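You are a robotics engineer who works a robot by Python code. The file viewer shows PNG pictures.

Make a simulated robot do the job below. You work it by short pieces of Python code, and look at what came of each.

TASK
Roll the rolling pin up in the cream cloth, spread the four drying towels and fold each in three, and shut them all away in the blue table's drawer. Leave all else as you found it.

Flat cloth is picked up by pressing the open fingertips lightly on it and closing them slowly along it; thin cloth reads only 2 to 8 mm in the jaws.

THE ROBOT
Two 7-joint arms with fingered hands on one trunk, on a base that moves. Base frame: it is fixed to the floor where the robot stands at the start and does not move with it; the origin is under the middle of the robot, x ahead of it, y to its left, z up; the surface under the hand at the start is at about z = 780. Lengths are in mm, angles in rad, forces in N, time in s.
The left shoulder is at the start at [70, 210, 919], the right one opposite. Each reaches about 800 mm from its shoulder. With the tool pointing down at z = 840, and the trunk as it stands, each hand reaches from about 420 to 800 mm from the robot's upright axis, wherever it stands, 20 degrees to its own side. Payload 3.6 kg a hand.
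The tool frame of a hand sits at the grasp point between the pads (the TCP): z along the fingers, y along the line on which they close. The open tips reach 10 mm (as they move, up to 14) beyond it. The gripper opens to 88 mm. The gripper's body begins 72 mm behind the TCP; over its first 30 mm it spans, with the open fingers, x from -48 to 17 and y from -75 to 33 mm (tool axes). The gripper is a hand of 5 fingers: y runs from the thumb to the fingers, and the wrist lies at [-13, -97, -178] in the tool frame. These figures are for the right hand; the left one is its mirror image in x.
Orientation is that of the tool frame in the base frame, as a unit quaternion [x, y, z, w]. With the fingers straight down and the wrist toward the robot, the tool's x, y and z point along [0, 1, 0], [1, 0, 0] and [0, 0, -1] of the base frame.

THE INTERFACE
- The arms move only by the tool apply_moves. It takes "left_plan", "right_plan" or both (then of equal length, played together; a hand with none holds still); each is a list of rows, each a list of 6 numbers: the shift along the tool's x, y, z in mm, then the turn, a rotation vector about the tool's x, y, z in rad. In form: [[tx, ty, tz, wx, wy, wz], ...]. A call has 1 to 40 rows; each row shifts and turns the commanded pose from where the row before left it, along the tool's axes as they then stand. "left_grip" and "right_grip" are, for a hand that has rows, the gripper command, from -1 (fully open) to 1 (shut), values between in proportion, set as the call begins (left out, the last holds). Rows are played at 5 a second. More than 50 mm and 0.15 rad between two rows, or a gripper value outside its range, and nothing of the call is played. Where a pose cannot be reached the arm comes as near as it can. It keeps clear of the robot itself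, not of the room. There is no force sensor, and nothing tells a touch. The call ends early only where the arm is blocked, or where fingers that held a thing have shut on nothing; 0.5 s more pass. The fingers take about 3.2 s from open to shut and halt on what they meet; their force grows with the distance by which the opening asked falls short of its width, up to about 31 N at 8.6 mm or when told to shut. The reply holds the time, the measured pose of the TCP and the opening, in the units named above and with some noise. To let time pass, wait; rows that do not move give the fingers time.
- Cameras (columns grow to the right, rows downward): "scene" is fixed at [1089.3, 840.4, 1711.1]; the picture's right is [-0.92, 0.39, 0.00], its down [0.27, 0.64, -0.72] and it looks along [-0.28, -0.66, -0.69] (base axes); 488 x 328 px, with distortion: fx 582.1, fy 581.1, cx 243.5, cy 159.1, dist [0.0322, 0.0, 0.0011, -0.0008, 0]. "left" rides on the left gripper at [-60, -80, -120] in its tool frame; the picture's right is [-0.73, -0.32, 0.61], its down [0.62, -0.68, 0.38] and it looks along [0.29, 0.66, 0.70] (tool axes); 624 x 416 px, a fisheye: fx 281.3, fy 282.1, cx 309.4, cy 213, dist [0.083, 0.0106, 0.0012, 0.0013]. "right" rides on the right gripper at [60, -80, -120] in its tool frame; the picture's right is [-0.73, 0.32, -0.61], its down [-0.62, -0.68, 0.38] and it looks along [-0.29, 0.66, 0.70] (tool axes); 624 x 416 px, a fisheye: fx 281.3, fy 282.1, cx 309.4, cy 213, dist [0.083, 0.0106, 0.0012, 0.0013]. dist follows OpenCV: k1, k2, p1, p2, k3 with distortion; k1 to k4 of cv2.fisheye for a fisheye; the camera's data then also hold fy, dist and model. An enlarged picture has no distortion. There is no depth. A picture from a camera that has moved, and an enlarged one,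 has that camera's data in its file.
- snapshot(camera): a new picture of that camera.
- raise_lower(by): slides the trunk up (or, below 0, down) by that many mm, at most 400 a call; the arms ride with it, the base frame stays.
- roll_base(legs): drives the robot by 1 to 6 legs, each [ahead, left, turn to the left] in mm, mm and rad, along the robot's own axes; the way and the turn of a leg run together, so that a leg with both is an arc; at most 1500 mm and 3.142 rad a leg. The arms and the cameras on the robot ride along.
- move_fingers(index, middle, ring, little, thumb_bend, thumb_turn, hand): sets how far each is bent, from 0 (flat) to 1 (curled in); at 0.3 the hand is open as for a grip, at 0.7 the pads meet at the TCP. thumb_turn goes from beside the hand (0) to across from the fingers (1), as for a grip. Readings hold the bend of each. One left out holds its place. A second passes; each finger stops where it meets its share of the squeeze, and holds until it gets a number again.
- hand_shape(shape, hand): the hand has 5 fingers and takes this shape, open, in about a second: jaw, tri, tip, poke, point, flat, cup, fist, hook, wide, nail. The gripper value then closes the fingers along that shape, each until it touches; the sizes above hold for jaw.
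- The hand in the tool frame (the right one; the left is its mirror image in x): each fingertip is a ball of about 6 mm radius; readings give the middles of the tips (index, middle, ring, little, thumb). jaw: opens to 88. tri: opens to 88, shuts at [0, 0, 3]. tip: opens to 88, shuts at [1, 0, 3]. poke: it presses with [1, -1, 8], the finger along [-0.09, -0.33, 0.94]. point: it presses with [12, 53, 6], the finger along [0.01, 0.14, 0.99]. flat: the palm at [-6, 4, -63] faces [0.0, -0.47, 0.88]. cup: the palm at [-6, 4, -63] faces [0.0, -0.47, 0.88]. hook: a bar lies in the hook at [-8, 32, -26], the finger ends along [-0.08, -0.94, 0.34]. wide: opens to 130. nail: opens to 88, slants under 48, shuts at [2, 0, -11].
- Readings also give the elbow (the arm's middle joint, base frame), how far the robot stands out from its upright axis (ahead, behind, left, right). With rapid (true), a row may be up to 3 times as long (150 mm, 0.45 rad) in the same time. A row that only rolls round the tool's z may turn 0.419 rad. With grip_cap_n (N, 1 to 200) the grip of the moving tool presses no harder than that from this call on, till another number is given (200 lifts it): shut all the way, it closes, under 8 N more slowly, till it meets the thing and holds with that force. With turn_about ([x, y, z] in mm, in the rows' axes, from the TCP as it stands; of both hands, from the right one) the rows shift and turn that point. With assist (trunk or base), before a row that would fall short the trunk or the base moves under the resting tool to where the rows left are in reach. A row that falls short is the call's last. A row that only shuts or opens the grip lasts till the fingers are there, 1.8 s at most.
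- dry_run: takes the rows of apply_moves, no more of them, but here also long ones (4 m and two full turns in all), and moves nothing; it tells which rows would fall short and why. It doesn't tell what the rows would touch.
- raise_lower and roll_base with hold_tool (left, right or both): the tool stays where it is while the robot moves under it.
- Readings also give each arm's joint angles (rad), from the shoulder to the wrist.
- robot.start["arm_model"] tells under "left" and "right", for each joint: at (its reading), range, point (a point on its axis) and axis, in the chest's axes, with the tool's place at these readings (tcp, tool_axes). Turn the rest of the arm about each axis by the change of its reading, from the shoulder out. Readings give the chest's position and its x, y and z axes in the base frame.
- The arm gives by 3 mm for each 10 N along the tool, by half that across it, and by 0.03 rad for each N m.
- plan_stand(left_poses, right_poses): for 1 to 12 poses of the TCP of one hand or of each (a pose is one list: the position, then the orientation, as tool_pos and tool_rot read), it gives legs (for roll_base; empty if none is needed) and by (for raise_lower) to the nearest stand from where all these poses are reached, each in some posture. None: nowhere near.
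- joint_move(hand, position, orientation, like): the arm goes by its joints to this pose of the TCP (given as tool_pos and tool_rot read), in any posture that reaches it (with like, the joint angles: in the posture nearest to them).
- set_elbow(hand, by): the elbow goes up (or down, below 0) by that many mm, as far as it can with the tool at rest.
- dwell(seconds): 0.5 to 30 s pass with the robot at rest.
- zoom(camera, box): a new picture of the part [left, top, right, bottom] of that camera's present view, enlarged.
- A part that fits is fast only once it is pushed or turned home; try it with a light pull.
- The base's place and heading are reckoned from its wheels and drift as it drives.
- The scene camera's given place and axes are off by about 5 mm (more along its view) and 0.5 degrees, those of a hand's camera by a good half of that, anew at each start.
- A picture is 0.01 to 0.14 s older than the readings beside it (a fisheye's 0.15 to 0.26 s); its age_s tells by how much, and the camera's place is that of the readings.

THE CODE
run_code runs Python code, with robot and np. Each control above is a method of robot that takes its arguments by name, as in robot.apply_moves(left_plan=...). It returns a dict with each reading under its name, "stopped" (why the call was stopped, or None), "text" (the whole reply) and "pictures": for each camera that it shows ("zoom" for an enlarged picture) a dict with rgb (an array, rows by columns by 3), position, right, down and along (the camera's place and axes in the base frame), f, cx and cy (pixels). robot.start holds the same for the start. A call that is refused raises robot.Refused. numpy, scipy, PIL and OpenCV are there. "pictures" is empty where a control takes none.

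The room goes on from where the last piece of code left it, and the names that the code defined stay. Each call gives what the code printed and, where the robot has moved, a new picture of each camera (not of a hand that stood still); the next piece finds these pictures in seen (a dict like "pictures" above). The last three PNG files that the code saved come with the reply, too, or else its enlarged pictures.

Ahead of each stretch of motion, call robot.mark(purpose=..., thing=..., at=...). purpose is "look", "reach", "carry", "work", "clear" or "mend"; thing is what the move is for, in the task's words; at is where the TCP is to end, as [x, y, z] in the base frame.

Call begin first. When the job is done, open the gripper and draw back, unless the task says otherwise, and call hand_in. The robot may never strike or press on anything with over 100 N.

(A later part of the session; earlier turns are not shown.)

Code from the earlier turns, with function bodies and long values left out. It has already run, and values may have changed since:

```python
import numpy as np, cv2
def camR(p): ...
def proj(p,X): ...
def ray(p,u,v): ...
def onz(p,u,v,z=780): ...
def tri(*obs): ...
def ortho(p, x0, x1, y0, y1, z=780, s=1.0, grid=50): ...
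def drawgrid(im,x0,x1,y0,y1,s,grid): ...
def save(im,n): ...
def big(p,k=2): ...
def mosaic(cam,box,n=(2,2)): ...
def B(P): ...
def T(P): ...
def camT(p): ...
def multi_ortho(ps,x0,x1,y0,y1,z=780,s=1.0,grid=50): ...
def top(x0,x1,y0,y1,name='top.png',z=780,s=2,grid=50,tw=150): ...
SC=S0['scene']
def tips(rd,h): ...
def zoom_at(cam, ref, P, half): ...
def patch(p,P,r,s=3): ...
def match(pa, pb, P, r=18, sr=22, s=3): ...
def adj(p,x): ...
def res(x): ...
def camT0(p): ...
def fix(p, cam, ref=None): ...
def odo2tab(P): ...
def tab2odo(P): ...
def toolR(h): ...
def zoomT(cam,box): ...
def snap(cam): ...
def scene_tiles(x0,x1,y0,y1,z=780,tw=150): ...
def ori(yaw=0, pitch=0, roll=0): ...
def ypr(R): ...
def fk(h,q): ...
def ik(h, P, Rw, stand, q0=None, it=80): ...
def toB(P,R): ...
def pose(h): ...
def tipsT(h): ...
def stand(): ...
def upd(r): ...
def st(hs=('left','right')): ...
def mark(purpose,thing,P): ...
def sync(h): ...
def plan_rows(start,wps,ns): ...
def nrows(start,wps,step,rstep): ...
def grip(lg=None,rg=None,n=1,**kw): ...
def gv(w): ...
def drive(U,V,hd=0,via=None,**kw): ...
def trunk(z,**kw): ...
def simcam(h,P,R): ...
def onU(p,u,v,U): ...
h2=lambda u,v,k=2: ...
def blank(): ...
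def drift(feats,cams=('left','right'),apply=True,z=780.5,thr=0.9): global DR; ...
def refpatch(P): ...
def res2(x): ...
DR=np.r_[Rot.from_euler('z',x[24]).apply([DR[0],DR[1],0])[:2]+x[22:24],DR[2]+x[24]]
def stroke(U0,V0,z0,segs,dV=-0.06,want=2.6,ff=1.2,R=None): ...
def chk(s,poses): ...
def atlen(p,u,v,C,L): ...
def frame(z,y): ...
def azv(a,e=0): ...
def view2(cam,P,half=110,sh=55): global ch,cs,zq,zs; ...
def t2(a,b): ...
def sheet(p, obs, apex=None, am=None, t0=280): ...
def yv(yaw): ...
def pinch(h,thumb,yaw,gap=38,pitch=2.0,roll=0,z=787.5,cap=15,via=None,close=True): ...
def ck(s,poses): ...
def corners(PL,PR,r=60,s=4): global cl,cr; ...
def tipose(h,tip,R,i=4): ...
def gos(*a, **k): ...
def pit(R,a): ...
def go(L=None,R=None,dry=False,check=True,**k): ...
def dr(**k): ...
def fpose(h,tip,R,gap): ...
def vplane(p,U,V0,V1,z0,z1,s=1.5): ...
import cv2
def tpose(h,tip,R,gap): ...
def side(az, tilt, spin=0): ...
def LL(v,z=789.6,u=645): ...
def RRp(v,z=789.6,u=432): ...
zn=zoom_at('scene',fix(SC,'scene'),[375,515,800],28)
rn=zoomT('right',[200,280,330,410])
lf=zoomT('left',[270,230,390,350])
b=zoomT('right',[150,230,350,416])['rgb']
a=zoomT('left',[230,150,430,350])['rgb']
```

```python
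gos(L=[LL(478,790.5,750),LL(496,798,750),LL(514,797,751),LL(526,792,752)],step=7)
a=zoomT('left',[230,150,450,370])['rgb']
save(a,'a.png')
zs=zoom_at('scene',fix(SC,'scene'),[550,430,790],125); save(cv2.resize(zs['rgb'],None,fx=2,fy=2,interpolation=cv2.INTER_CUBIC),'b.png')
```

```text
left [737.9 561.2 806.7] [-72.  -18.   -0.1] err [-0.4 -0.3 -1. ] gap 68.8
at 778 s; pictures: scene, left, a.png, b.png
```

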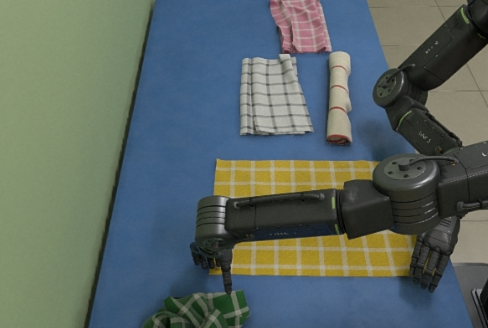

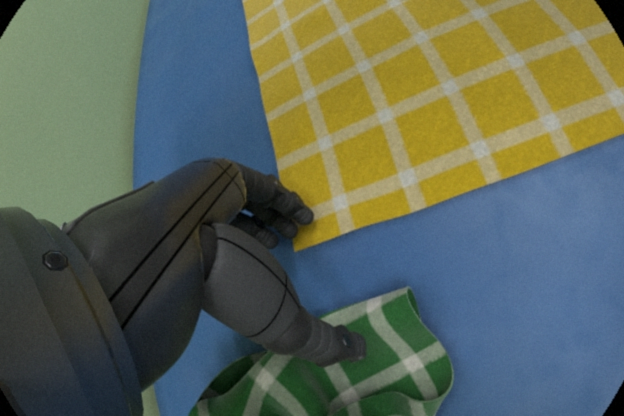

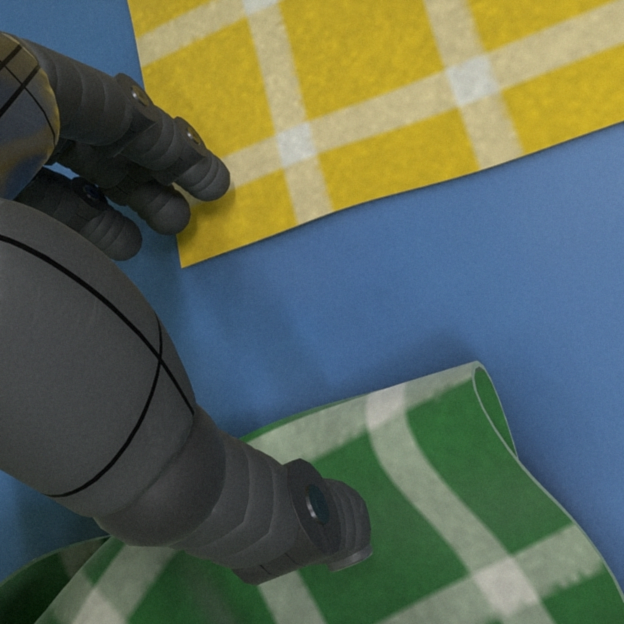

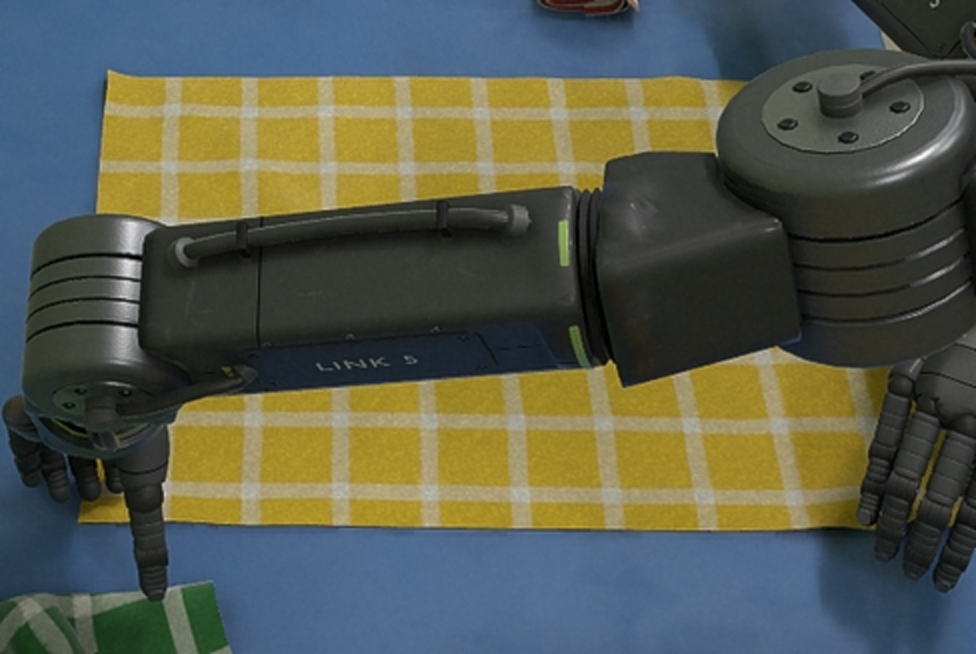

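```python
mark('reach','yellow towel: near corners',[345,515,788])
trunk(1265)
drive(55,380,0)
Lp=[(np.array([600,580,900.]),ori(-50,-8)),(np.array([450,560,875.]),ori(-25,0)),(np.array([350,520,845.]),ori(-12,2))]
Rp=[(np.array([330,440,895.]),ori(42,12)),(np.array([340,310,870.]),ori(20,4)),(np.array([350,262,845.]),ori(12,2))]
print(dr(L=Lp,R=Rp)[:200])
go(L=Lp,R=Rp,lg=gv(44),rg=gv(44),step=40)
st()
sc=snap('scene')
corners([335,520],[335,255],r=60,s=5)
save(ortho(sc,280,820,160,600,782,1.6,50),'a.png')
```

```text
left [709.  584.3 921.2] [-72.1 -18.1  -0.1] gap 68.8 q [ 1.38  0.24 -1.85  0.4   2.13 -1.14 -1.23]
right [319.5 586.6 917.6] [61.8 20.  -0. ] gap 68.8 q [ 0.63  0.12 -1.64  2.   -0.07 -1.05  0.85]
stand [  53.   380.4   -0.  1265.5] t 781.4
every row is in reach
left [349.  519.5 845.3] [-12.2   2.   -0. ] err [-1.  -0.5  0.3] gap 44.4
right [349.1 261.9 845.8] [12.   2.  -0.1] err [-0.9 -0.1  0.8] gap 44.2
left [349.  519.5 845.3] [-12.2   2.   -0. ] gap 44.4 q [ 0.78  0.98 -1.92  2.38 -0.22 -1.28  1.64]
right [349.1 261.9 845.8] [12.   2.  -0.1] gap 44.2 q [ 0.34  0.91 -1.44  2.36 -0.22 -1.3   1.35]
stand [  53.   380.4   -0.  1266.5] t 784.9
at 785 s; pictures: scene, right, left, e.png, a.png
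```

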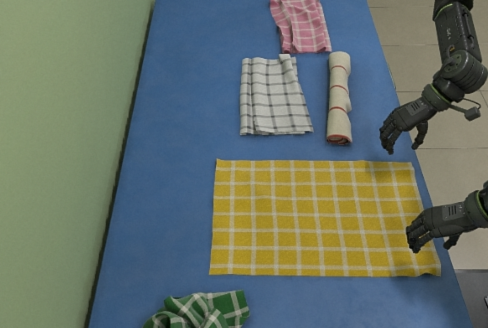

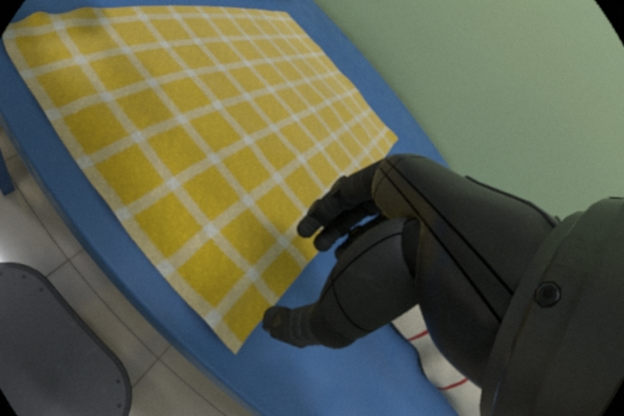

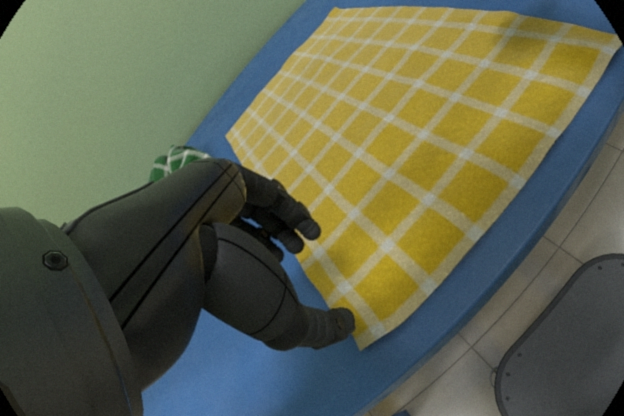

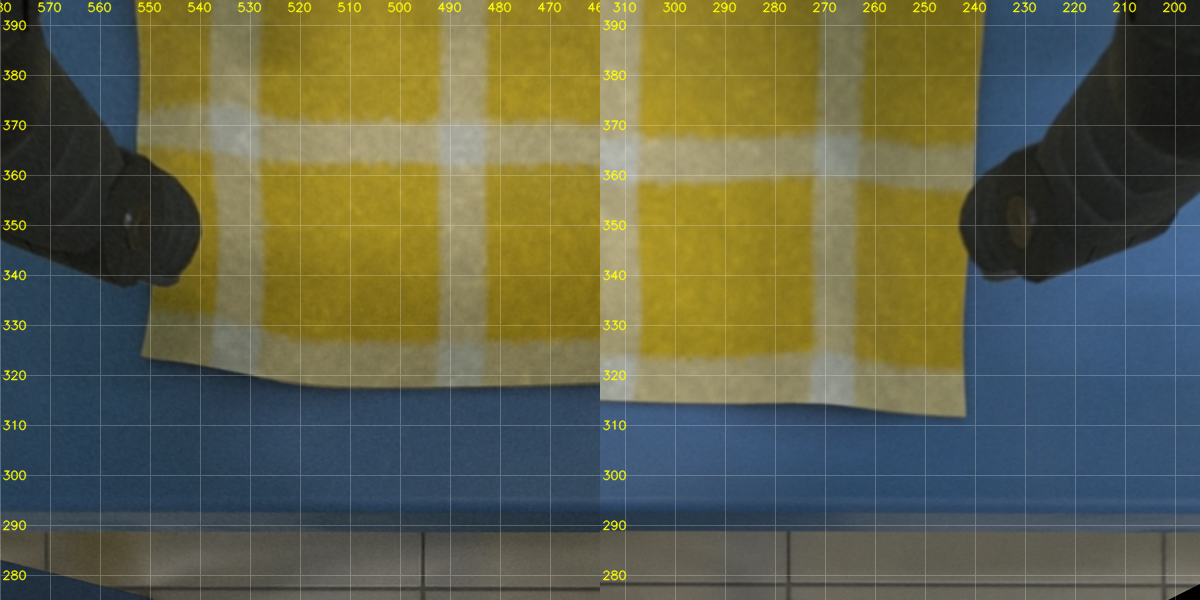

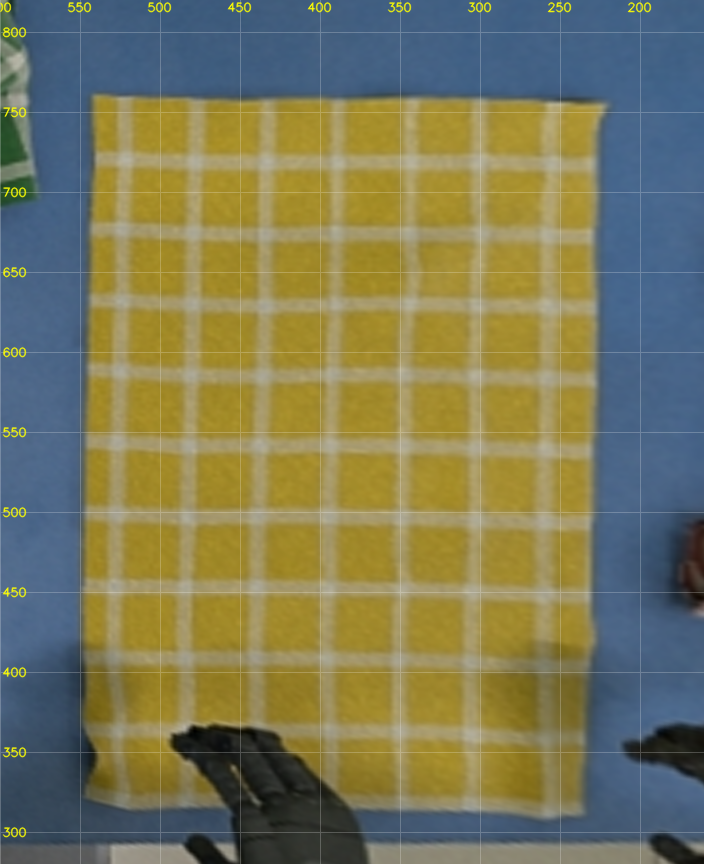

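```python
DR[:2]+=np.array([-1.5,-5]); sync('left'); sync('right')
PL,RL=pinch('left',(328,520),-10,gap=45,pitch=2,z=788); PR,RR=pinch('right',(323,261),10,gap=45,pitch=2,z=788)
gos(L=[(PL+[0,0,15],RL),(PL,RL)],R=[(PR+[0,0,15],RR),(PR,RR)],lg=gv(45),rg=gv(45),step=16,grip_cap_n=15)
print(tipsT('left'),tipsT('right'))
dl=np.array([*yv(-10)[:2],0]); drr=np.array([*yv(10)[:2],0])
gos(L=[(PL+dl*16,RL)],R=[(PR+drr*16,RR)],lg=gv(14),rg=gv(14),step=2.7,hold=2)
a=zoomT('left',[250,180,430,350])['rgb']; b=zoomT('right',[194,180,374,350])['rgb']
save(np.hstack([a,b]),'a.png'); print(tipsT('left'),tipsT('right'))
```

```text
left [355.1 514.2 790.6] [-10.    1.7   0. ] err [-1.  -0.8  2.6] gap 44.2
right [350.  266.5 790.8] [10.1  1.7 -0. ] err [-1.1  0.5  2.8] gap 44.2
[[382.272 504.575 789.539]
 [384.74  518.356 787.94 ]
 [387.085 531.854 792.142]
 [390.659 544.121 802.388]
 [327.814 518.706 788.083]] [[376.919 276.463 788.244]
 [379.712 261.826 788.76 ]
 [382.778 249.271 791.495]
 [386.341 236.099 801.546]
 [322.667 261.117 787.465]]
left [372.8 511.3 789.9] [-10.    1.9  -0. ] err [ 1.  -1.   1.9] gap 5.5
right [367.2 269.1 789.8] [10.1  2.  -0.1] err [0.4 0.4 1.8] gap 7.4
[[379.016 505.933 787.037]
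 [381.728 519.163 787.549]
 [379.56  533.352 790.093]
 [382.186 546.091 799.41 ]
 [365.11  512.639 788.432]] [[371.782 274.495 786.877]
 [376.369 261.193 787.375]
 [374.745 246.993 789.858]
 [377.542 233.998 799.302]
 [358.71  268.819 788.506]]
at 789 s; pictures: scene, right, left, a.png
```

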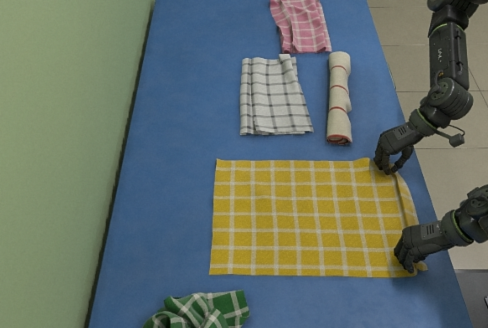

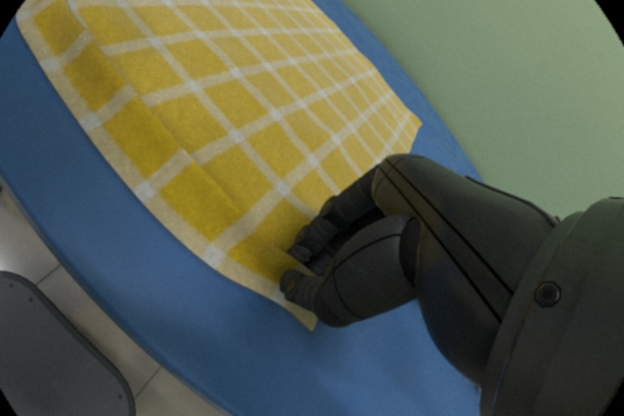

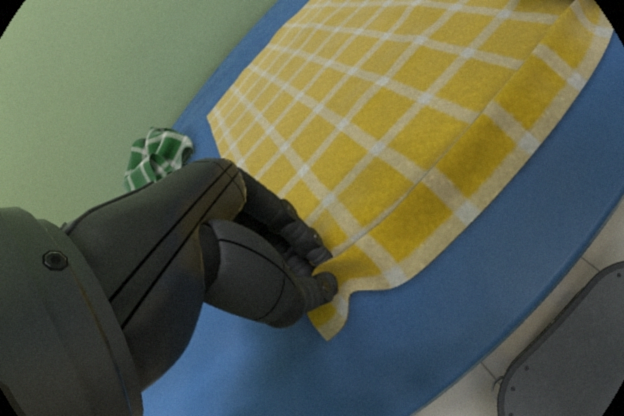

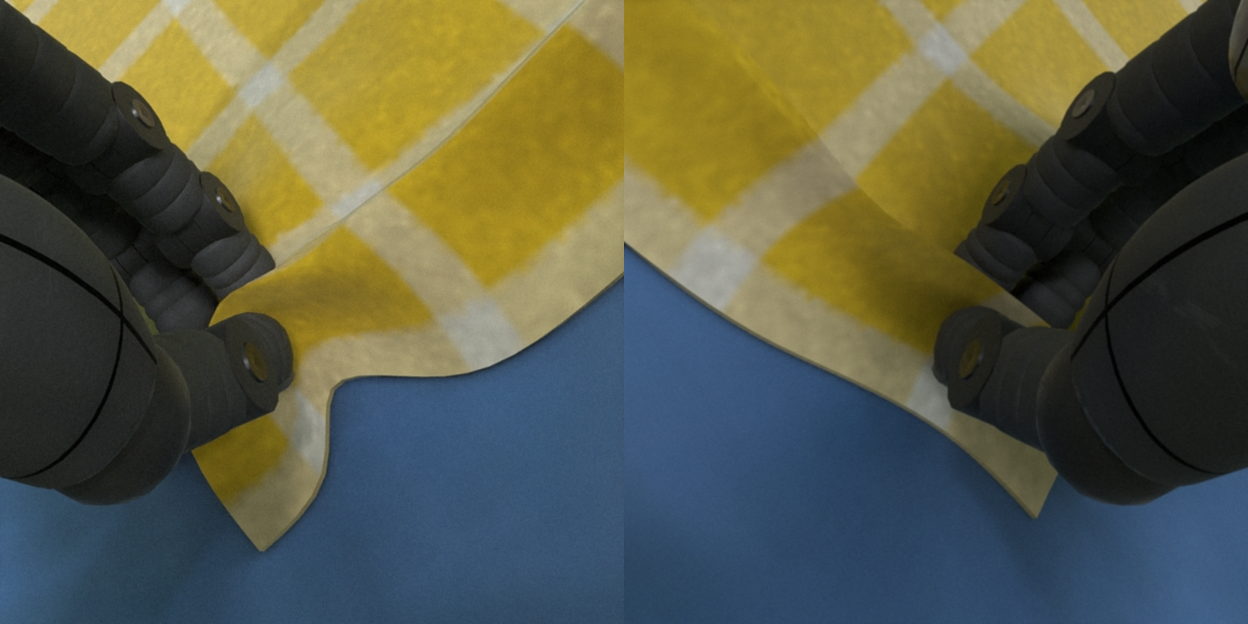

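```python
grip(lg=1,rg=1,n=3,grip_cap_n=13)
mark('work','yellow towel: fold in three',[625,511,1030])
VL,VR=511,268
RL=ori(-12,3); RR=ori(12,3)
go(L=[(np.array([378,VL,805.]),RL),(np.array([410,VL,828.]),RL)],R=[(np.array([374,VR,805.]),RR),(np.array([406,VR,828.]),RR)],step=12)
a=zoomT('left',[250,180,430,350])['rgb']; b=zoomT('right',[194,180,374,350])['rgb']
save(np.hstack([a,b]),'a.png')
```

```text
gaps 0.7 1.6
left [410.1 511.3 828.5] [-11.5   3.    0.1] err [0.1 0.3 0.5] gap 0.9
right [405.9 268.1 827.9] [11.7  3.1  0.2] err [-0.1  0.1 -0.1] gap 0.0
at 792 s; pictures: scene, right, left, a.png
```

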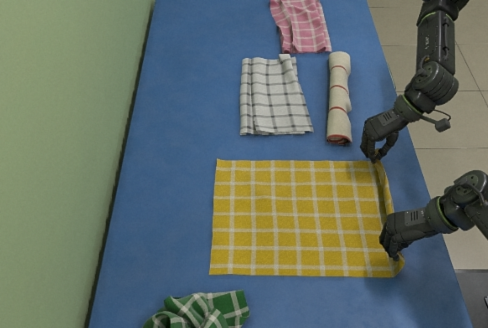

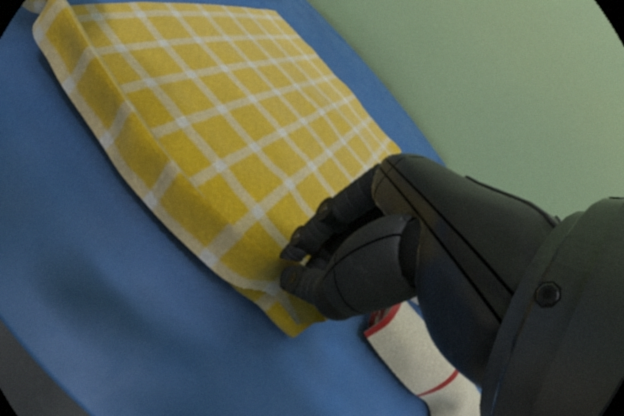

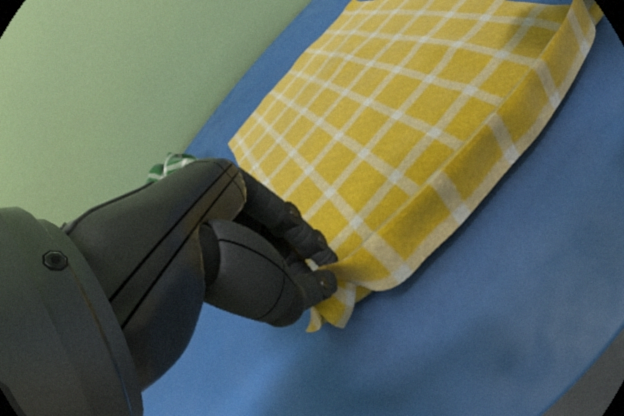

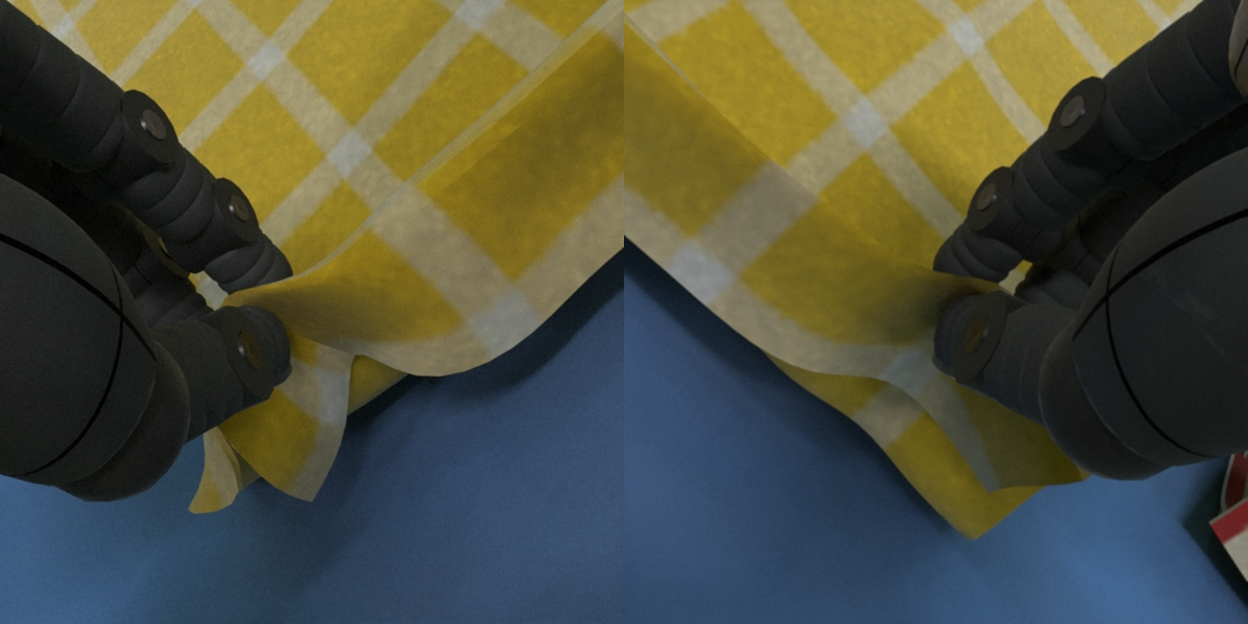

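```python
go(L=[(np.array([500,VL,920.]),RL),(np.array([618,VL,1036.]),RL)],R=[(np.array([497,VR,920.]),RR),(np.array([616,VR,1036.]),RR)],step=22,hold=2)
zs=zoom_at('scene',fix(SC,'scene'),[640,480,850],90); save(cv2.resize(zs['rgb'],None,fx=2,fy=2,interpolation=cv2.INTER_CUBIC),'b.png')
def uplane(p,V,U0,U1,z0,z1,s=2.5):
    Us=np.arange(U1,U0,-1/s); Zs=np.arange(z1,z0,-1/s); UU,ZZ=np.meshgrid(Us,Zs)
    G=np.stack([UU,np.full(UU.shape,V),ZZ],-1)
    uv=proj(p,G.reshape(-1,3)).reshape(len(Zs),len(Us),2).astype(np.float32)
    im=cv2.remap(p['rgb'],uv[...,0],uv[...,1],cv2.INTER_CUBIC)
    for z in range(int(np.ceil(z0/50)*50),int(z1),50):
        y=int((z1-z)*s); cv2.line(im,(0,y),(20,y),(255,255,255),1); cv2.putText(im,str(z),(22,y+4),0,0.4,(255,255,255),1)
    for u in range(int(np.ceil(U0/25)*25),int(U1),25):
        x=int((U1-u)*s); cv2.line(im,(x,im.shape[0]-12),(x,im.shape[0]),(255,255,255),1); cv2.putText(im,str(u),(x-12,im.shape[0]-16),0,0.4,(255,255,255),1)
    return im
save(uplane(zs,543,520,790,750,1050),'a.png')
```

```text
left [ 618.9  511.8 1035.4] [-11.7   2.9   0.2] err [ 0.9  0.8 -0.6] gap 0.9
right [ 615.6  267.2 1035.8] [11.7  3.1  0.2] err [-0.4 -0.8 -0.2] gap 0.0
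at 796 s; pictures: scene, right, left, b.png, a.png
```

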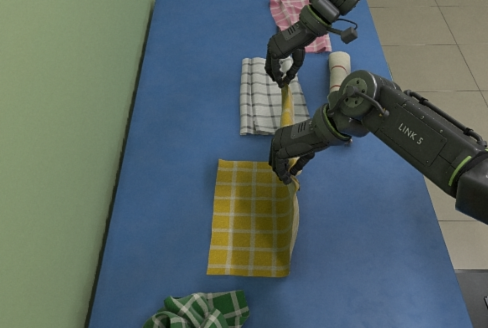

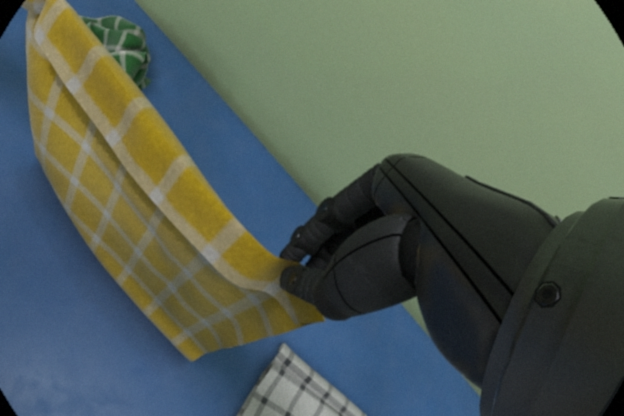

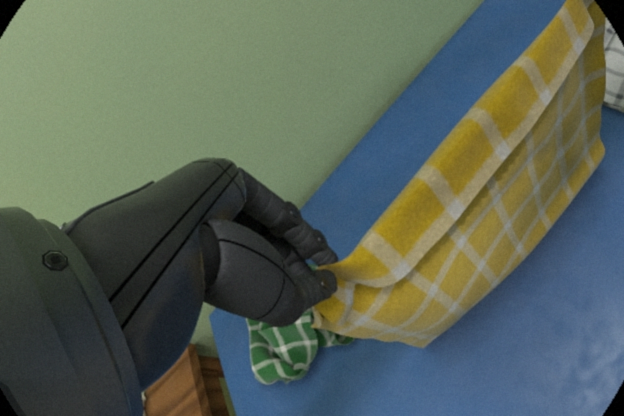

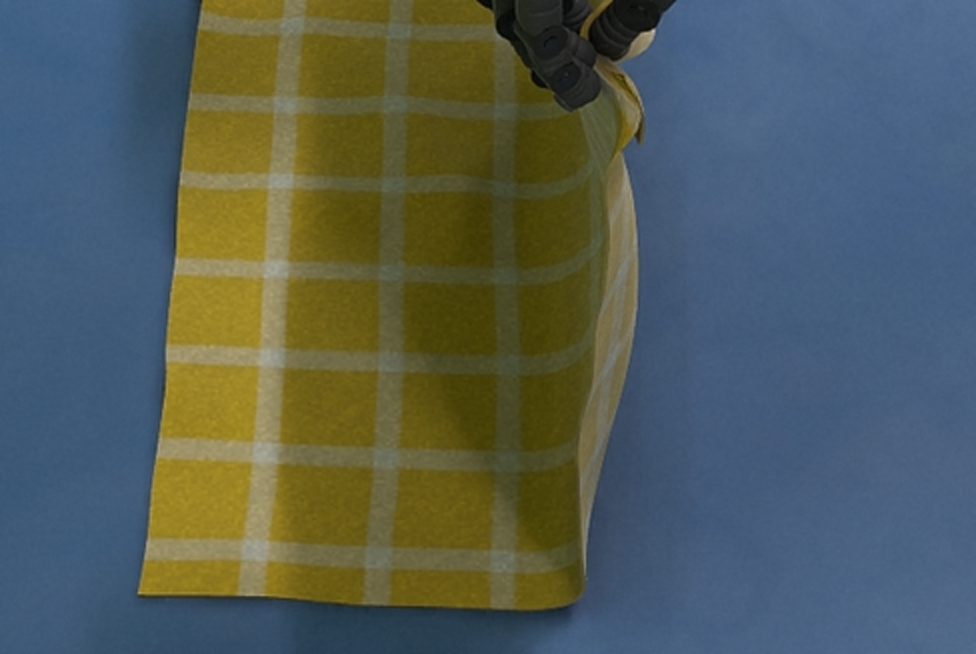

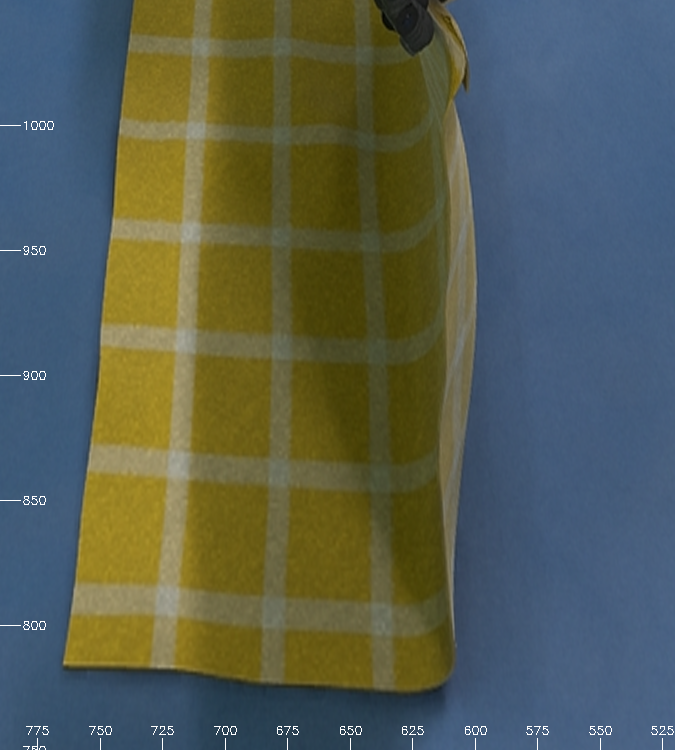

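```python
RL=ori(-12,6); RR=ori(12,6)
def both(pts,step=18,dv=(0,0),**k):
    return go(L=[(np.array([u,VL+dv[0],z],float),RL) for u,z in pts],R=[(np.array([u-2,VR+dv[1],z],float),RR) for u,z in pts],step=step,**k)
mark('work','yellow towel: fold in three',[672,511,800])
both([(645,1036),(692,1008)])
trunk(1215)
RL=ori(-12,8); RR=ori(12,8)
both([(735,935),(770,903),(772,889),(748,882),(722,870)],step=15)
zs=zoom_at('scene',fix(SC,'scene'),[690,500,810],60); save(cv2.resize(zs['rgb'],None,fx=2,fy=2,interpolation=cv2.INTER_CUBIC),'b.png')
save(uplane(zs,543,580,790,760,900,4),'a.png')
```

```text
left [ 692.9  511.9 1007.2] [-12.    5.9   0. ] err [ 0.9  0.9 -0.8] gap 0.9
right [ 689.9  267.2 1007. ] [12.   6.1  0.1] err [-0.1 -0.8 -1. ] gap 0.0
left [722.2 510.8 868.9] [-11.9   8.    0. ] err [ 0.2 -0.2 -1.1] gap 0.9
right [719.8 268.4 869.5] [12.   8.1  0.1] err [-0.2  0.4 -0.5] gap 0.0
at 804 s; pictures: scene, right, left, b.png, a.png
```

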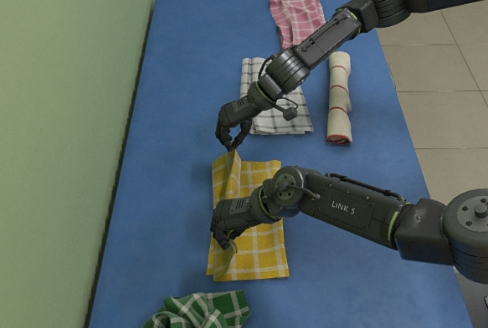

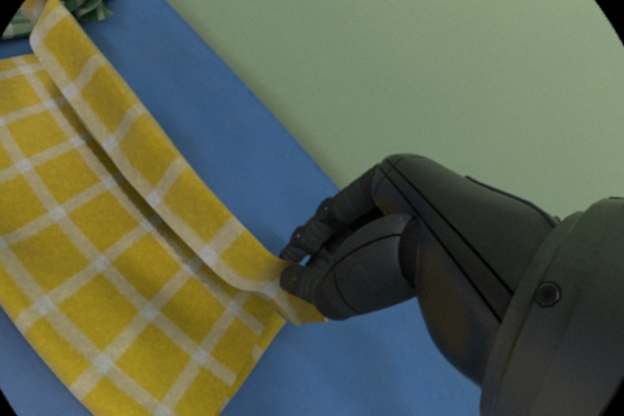

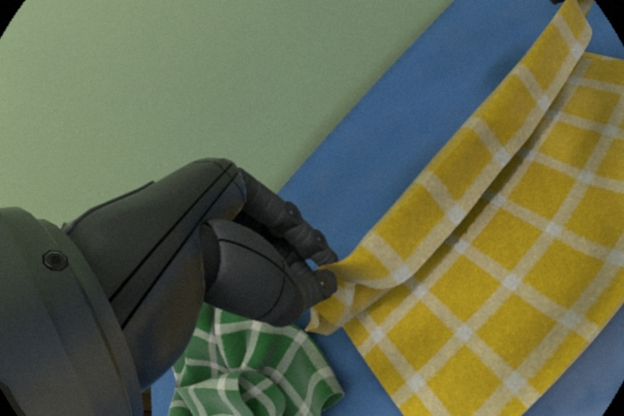

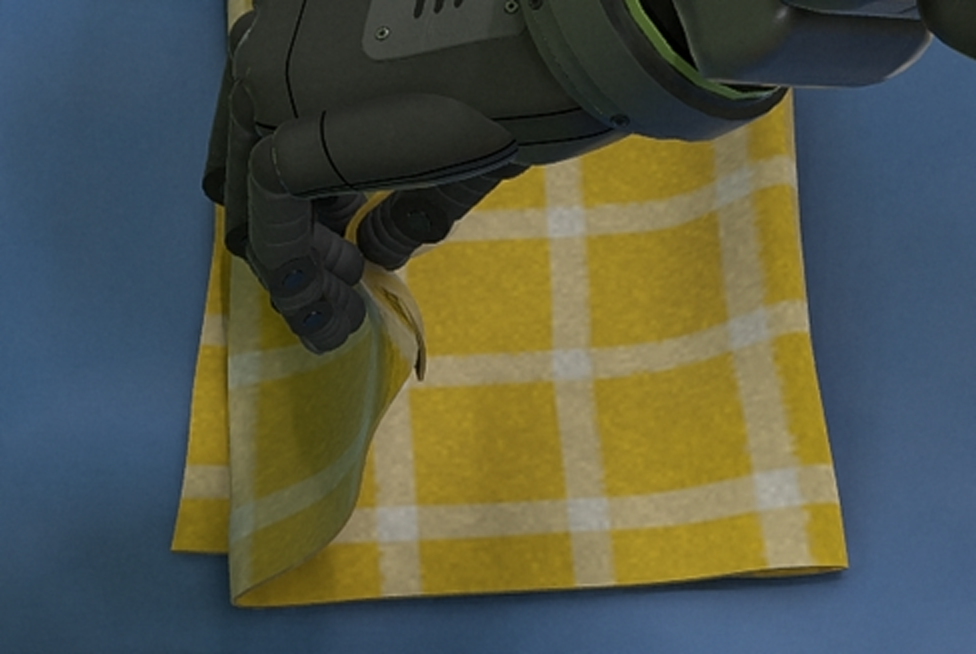

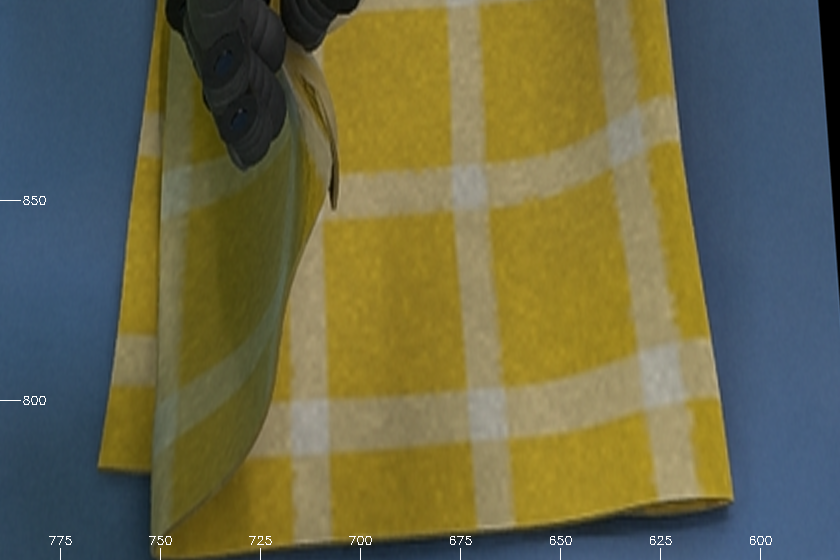

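```python
both([(700,853),(682,831)],step=12,dv=(-4,-4))
both([(681,815),(682,801)],step=10,dv=(-7,-7))
mark('clear','yellow towel',[650,504,850])
VL-=7; VR-=7
both([(680,801)],lg=gv(30),rg=gv(30),hold=4)
a=zoomT('left',[250,180,430,350])['rgb']; b=zoomT('right',[194,180,374,350])['rgb']
save(np.hstack([a,b]),'a.png')
```

```text
left [683.1 507.  829.6] [-11.9   8.    0. ] err [ 1.1  0.  -1.4] gap 0.9
right [679.9 264.4 831.2] [12.   8.1  0.1] err [-0.1  0.4  0.2] gap 0.0
left [681.5 503.3 801.5] [-11.9   8.1  -0. ] err [-0.5 -0.7  0.5] gap 0.7
right [679.2 260.9 803.5] [12.1  8.2  0.1] err [-0.8 -0.1  2.5] gap 0.0
left [680.8 503.6 799.7] [-11.9   8.    0. ] err [ 0.8 -0.4 -1.3] gap 30.6
right [677.7 261.1 801.3] [12.   8.1  0.1] err [-0.3  0.1  0.3] gap 29.9
at 808 s; pictures: scene, right, left, a.png
```

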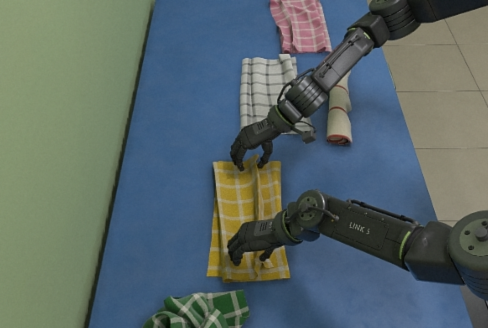

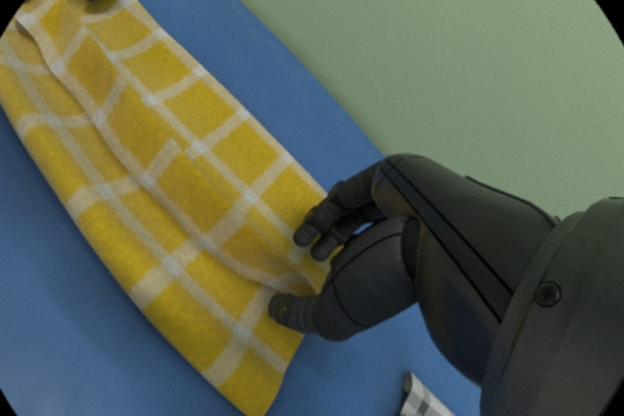

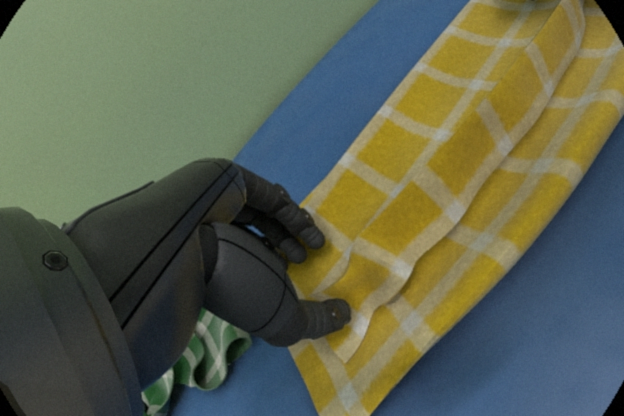

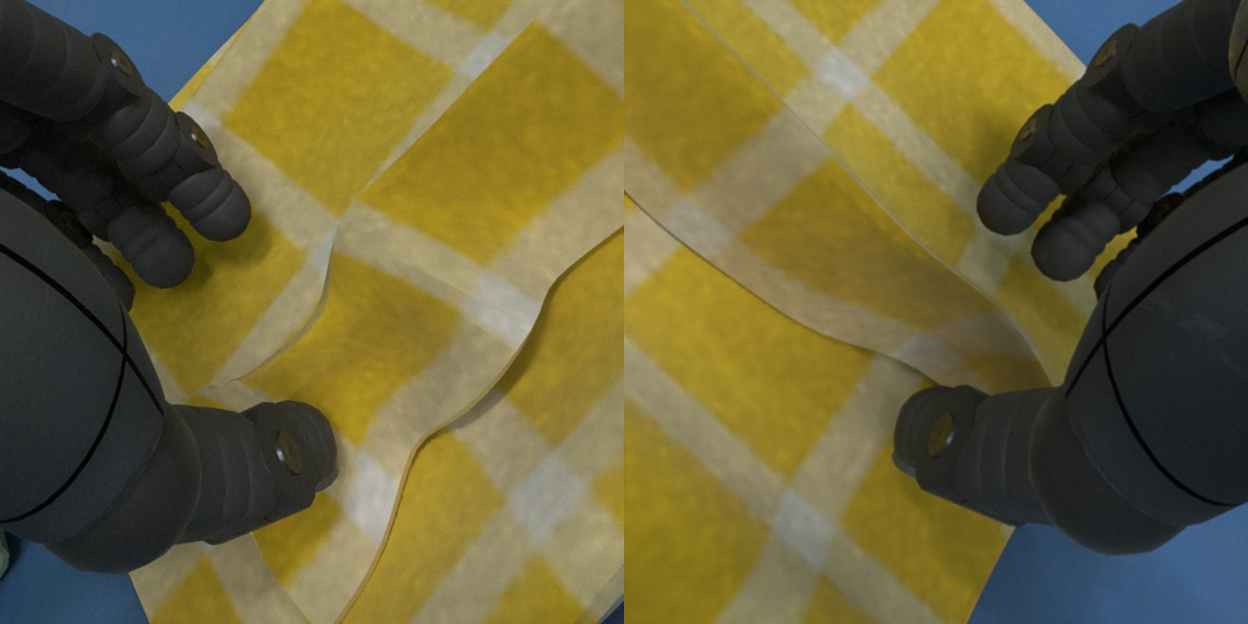

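```python
cl=snap('left'); cr=snap('right')
a=ortho(zoom_at('left',cl,[665,490,788],130),595,735,430,570,788,4,10); b=ortho(zoom_at('right',cr,[665,275,788],130),595,735,205,345,788,4,10)
save(np.hstack([a,b]),'a.png'); print(tipsT('left')[4],tipsT('right')[4])
```

```text
[659.594 508.523 795.125] [657.354 256.602 796.334]
at 808 s; pictures: a.png
```

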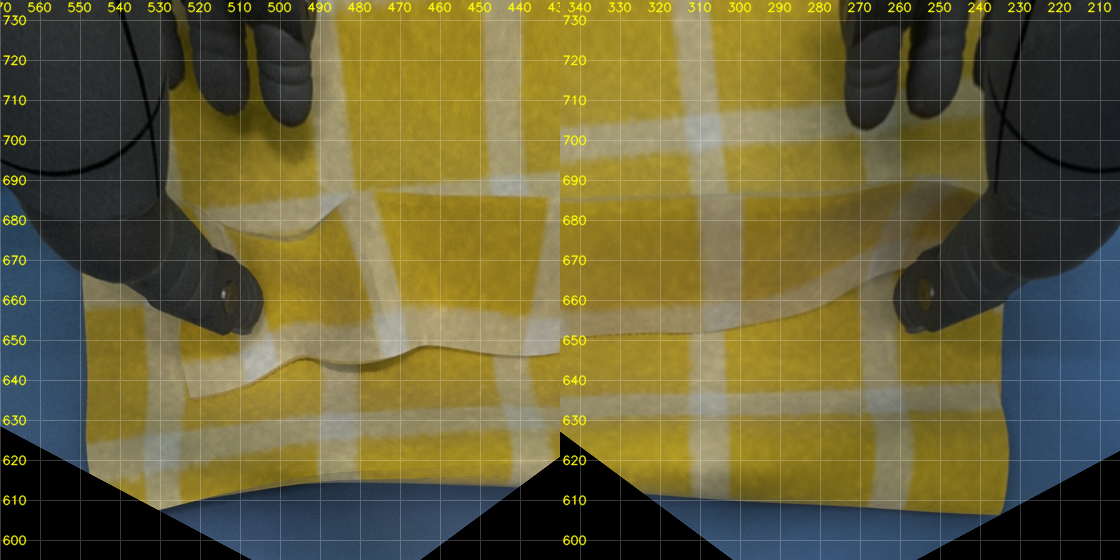

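```python
mark('work','yellow towel: smooth the top layer',[650,515,800])
RLt=ori(-12,14); RRt=ori(12,14)
def TL(u,v,z): return tpose('left',[u,v,z],RLt,30)
def TR(u,v,z): return tpose('right',[u,v,z],RRt,30)
gos(L=[TL(658,508,797),TL(657,508,796),TL(656,508,791)],R=[TR(660,266,802),TR(672,274,803),TR(670,274,791.5)],step=9)
gos(L=[TL(630,516,790.7)],R=[TR(634,271,790.7)],step=6)
print(tipsT('left')[4],tipsT('right')[4])
mark('clear','yellow towel',[640,560,900])
go(L=[TL(628,517,812),TL(620,525,860)],R=[TR(632,271,812),TR(620,275,860)],step=25)
top(560,800,190,600,'a.png',z=786,s=2.5,grid=25)
cl=snap('left'); cr=snap('right')
```

```text
left [675.8 503.4 797.8] [-11.9  13.9   0.1] err [ 0.5 -0.5 -0.8] gap 30.4
right [689.4 278.3 799.7] [12.1 13.9 -0.2] err [0.  0.2 0.6] gap 30.4
left [649.2 511.6 797.5] [-11.9  13.9   0.1] err [-0.1 -0.2 -0.8] gap 30.8
right [653.1 275.7 798.2] [12.  13.8 -0.3] err [-0.2  0.6 -0.1] gap 30.4
[629.964 516.707 789.82 ] [633.24  271.994 791.064]
left [639.2 520.5 866.5] [-11.9  13.9   0.1] err [-0.1 -0.4 -1.1] gap 31.1
right [638.9 279.8 867.6] [12.1 13.9 -0.2] err [-0.4  0.7 -0. ] gap 30.4
at 813 s; pictures: scene, right, left, a.png
```

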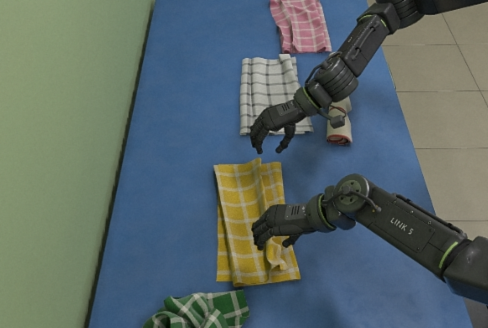

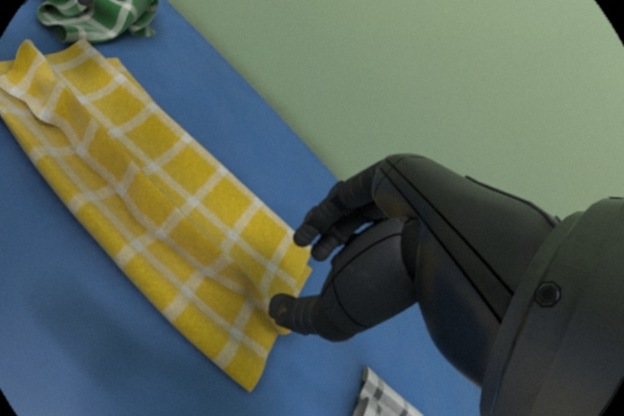

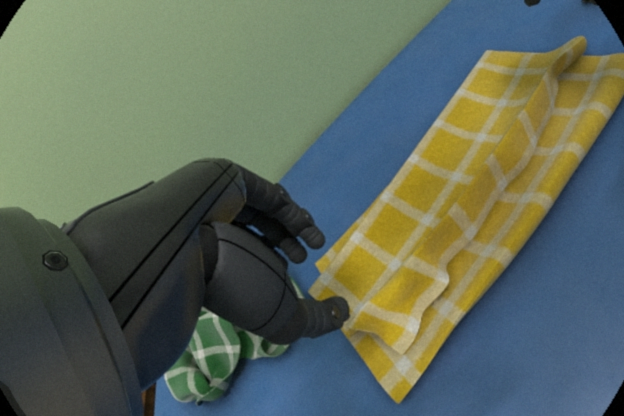

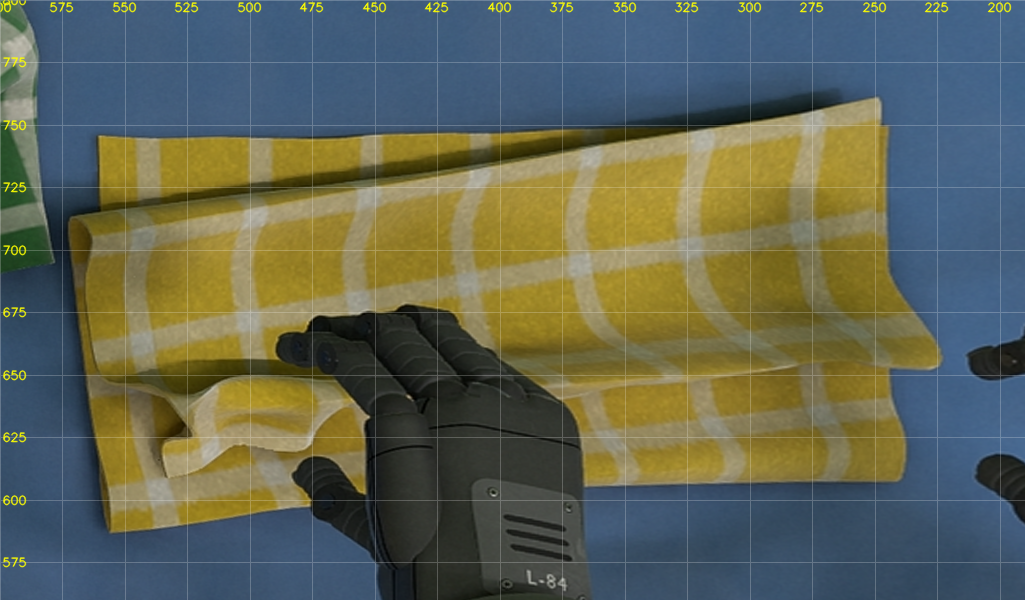

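```python
mark('reach','green towel',[700,700,900])
go(L=[(np.array([600,640,930.]),ori(-25,6)),(np.array([590,690,960.]),ori(-30,5))],R=[(np.array([610,310,930.]),ori(15,8)),(np.array([600,340,960.]),ori(18,5))],lg=gv(44),rg=gv(44),step=40)
drive(110,560,0)
st()
cl=snap('left'); cr=snap('right'); sc=snap('scene')
save(np.hstack([ortho(cr,560,970,480,920,783,1.4,50),ortho(cl,560,970,480,920,783,1.4,50),ortho(sc,560,970,480,700,783,1.4,50)]),'a.png')
```

```text
left [589.9 690.6 959.1] [-30.    5.1  -0.2] err [-0.1  0.6 -0.9] gap 43.7
right [599.  341.3 960. ] [18.3  4.8 -0.2] err [-1.   1.3 -0. ] gap 42.6
left [647.6 875.  958.1] [-29.9   5.   -0.3] gap 43.7 q [ 1.48  1.29 -1.73  1.8   1.5  -0.6  -0.01]
right [657.  525.8 959.9] [18.3  4.9 -0.1] gap 42.6 q [ 1.1   0.55 -1.28  1.88  0.61 -1.28  0.97]
stand [ 110.4  558.1    0.1 1213.9] t 816.8
left [647.6 875.  958.1] [-29.9   5.   -0.3] gap 43.7 q [ 1.48  1.29 -1.73  1.8   1.5  -0.6  -0.01]
right [657.  525.8 959.9] [18.3  4.9 -0.1] gap 42.6 q [ 1.1   0.55 -1.28  1.88  0.61 -1.28  0.97]
stand [ 110.4  558.1    0.1 1213.9] t 816.8
at 817 s; pictures: scene, right, left, a.png
```

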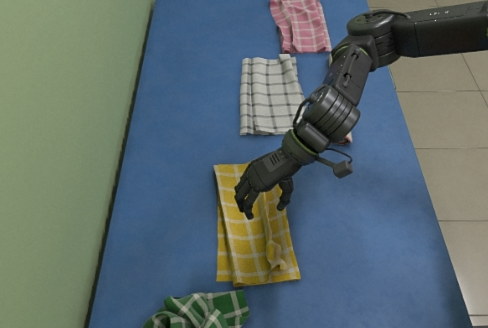

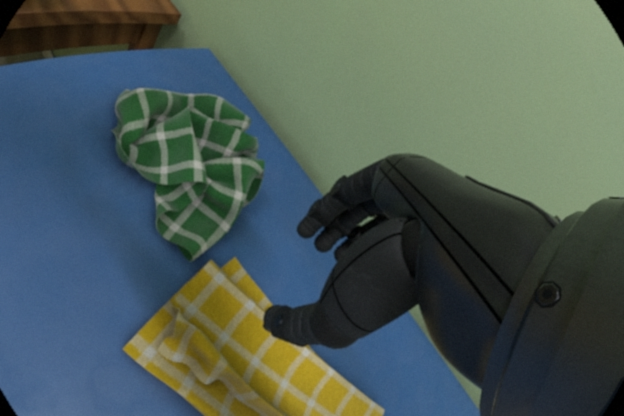

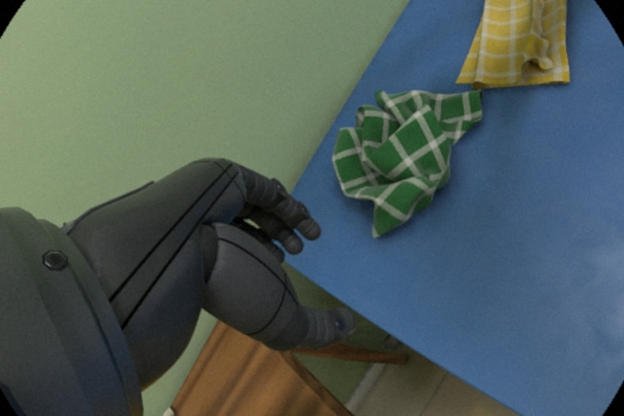

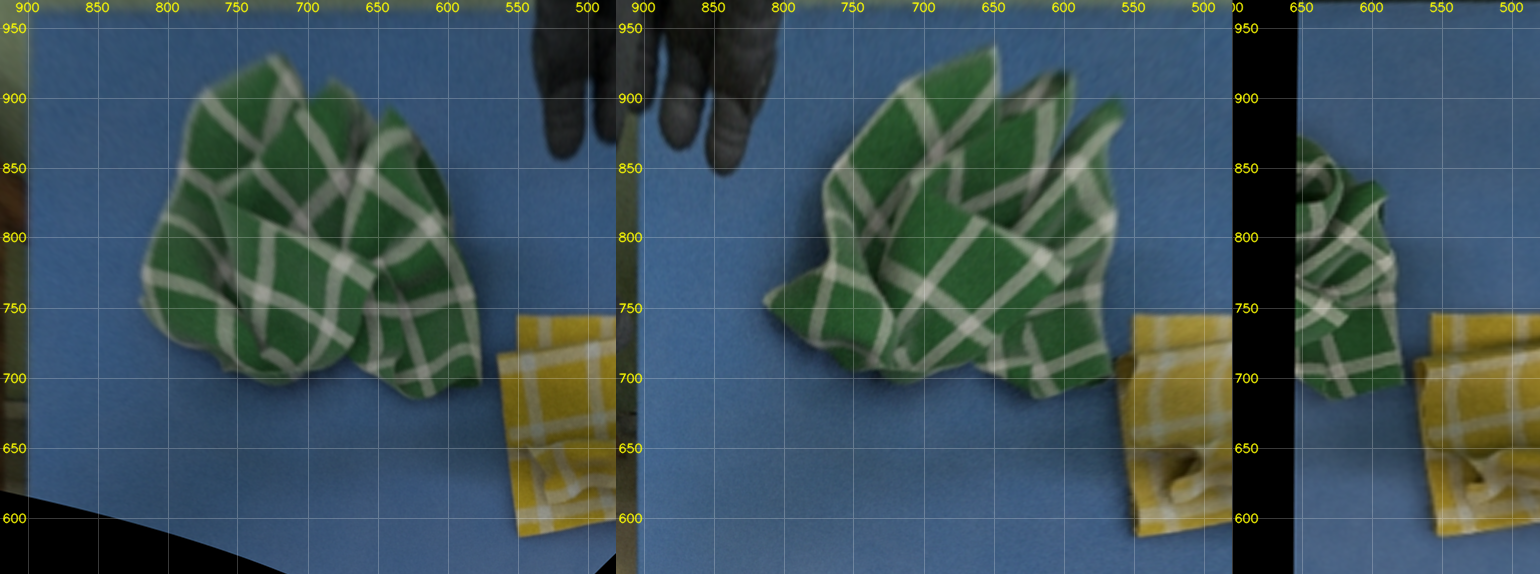

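```python
DR[:2]+=np.array([0.5,6.5]); sync('left'); sync('right')
zr=zoomT('right',[95,75,285,265]); zl=zoomT('left',[320,75,495,250])
save(cv2.resize(zr['rgb'],None,fx=1.6,fy=1.6,interpolation=cv2.INTER_CUBIC),'a.png'); save(cv2.resize(zl['rgb'],None,fx=1.6,fy=1.6,interpolation=cv2.INTER_CUBIC),'b.png')
zs=zoomT('scene',[135,255,255,328]); save(cv2.resize(zs['rgb'],None,fx=2,fy=2,interpolation=cv2.INTER_CUBIC),'c.png')
```

```text
at 817 s; pictures: a.png, b.png, c.png
```

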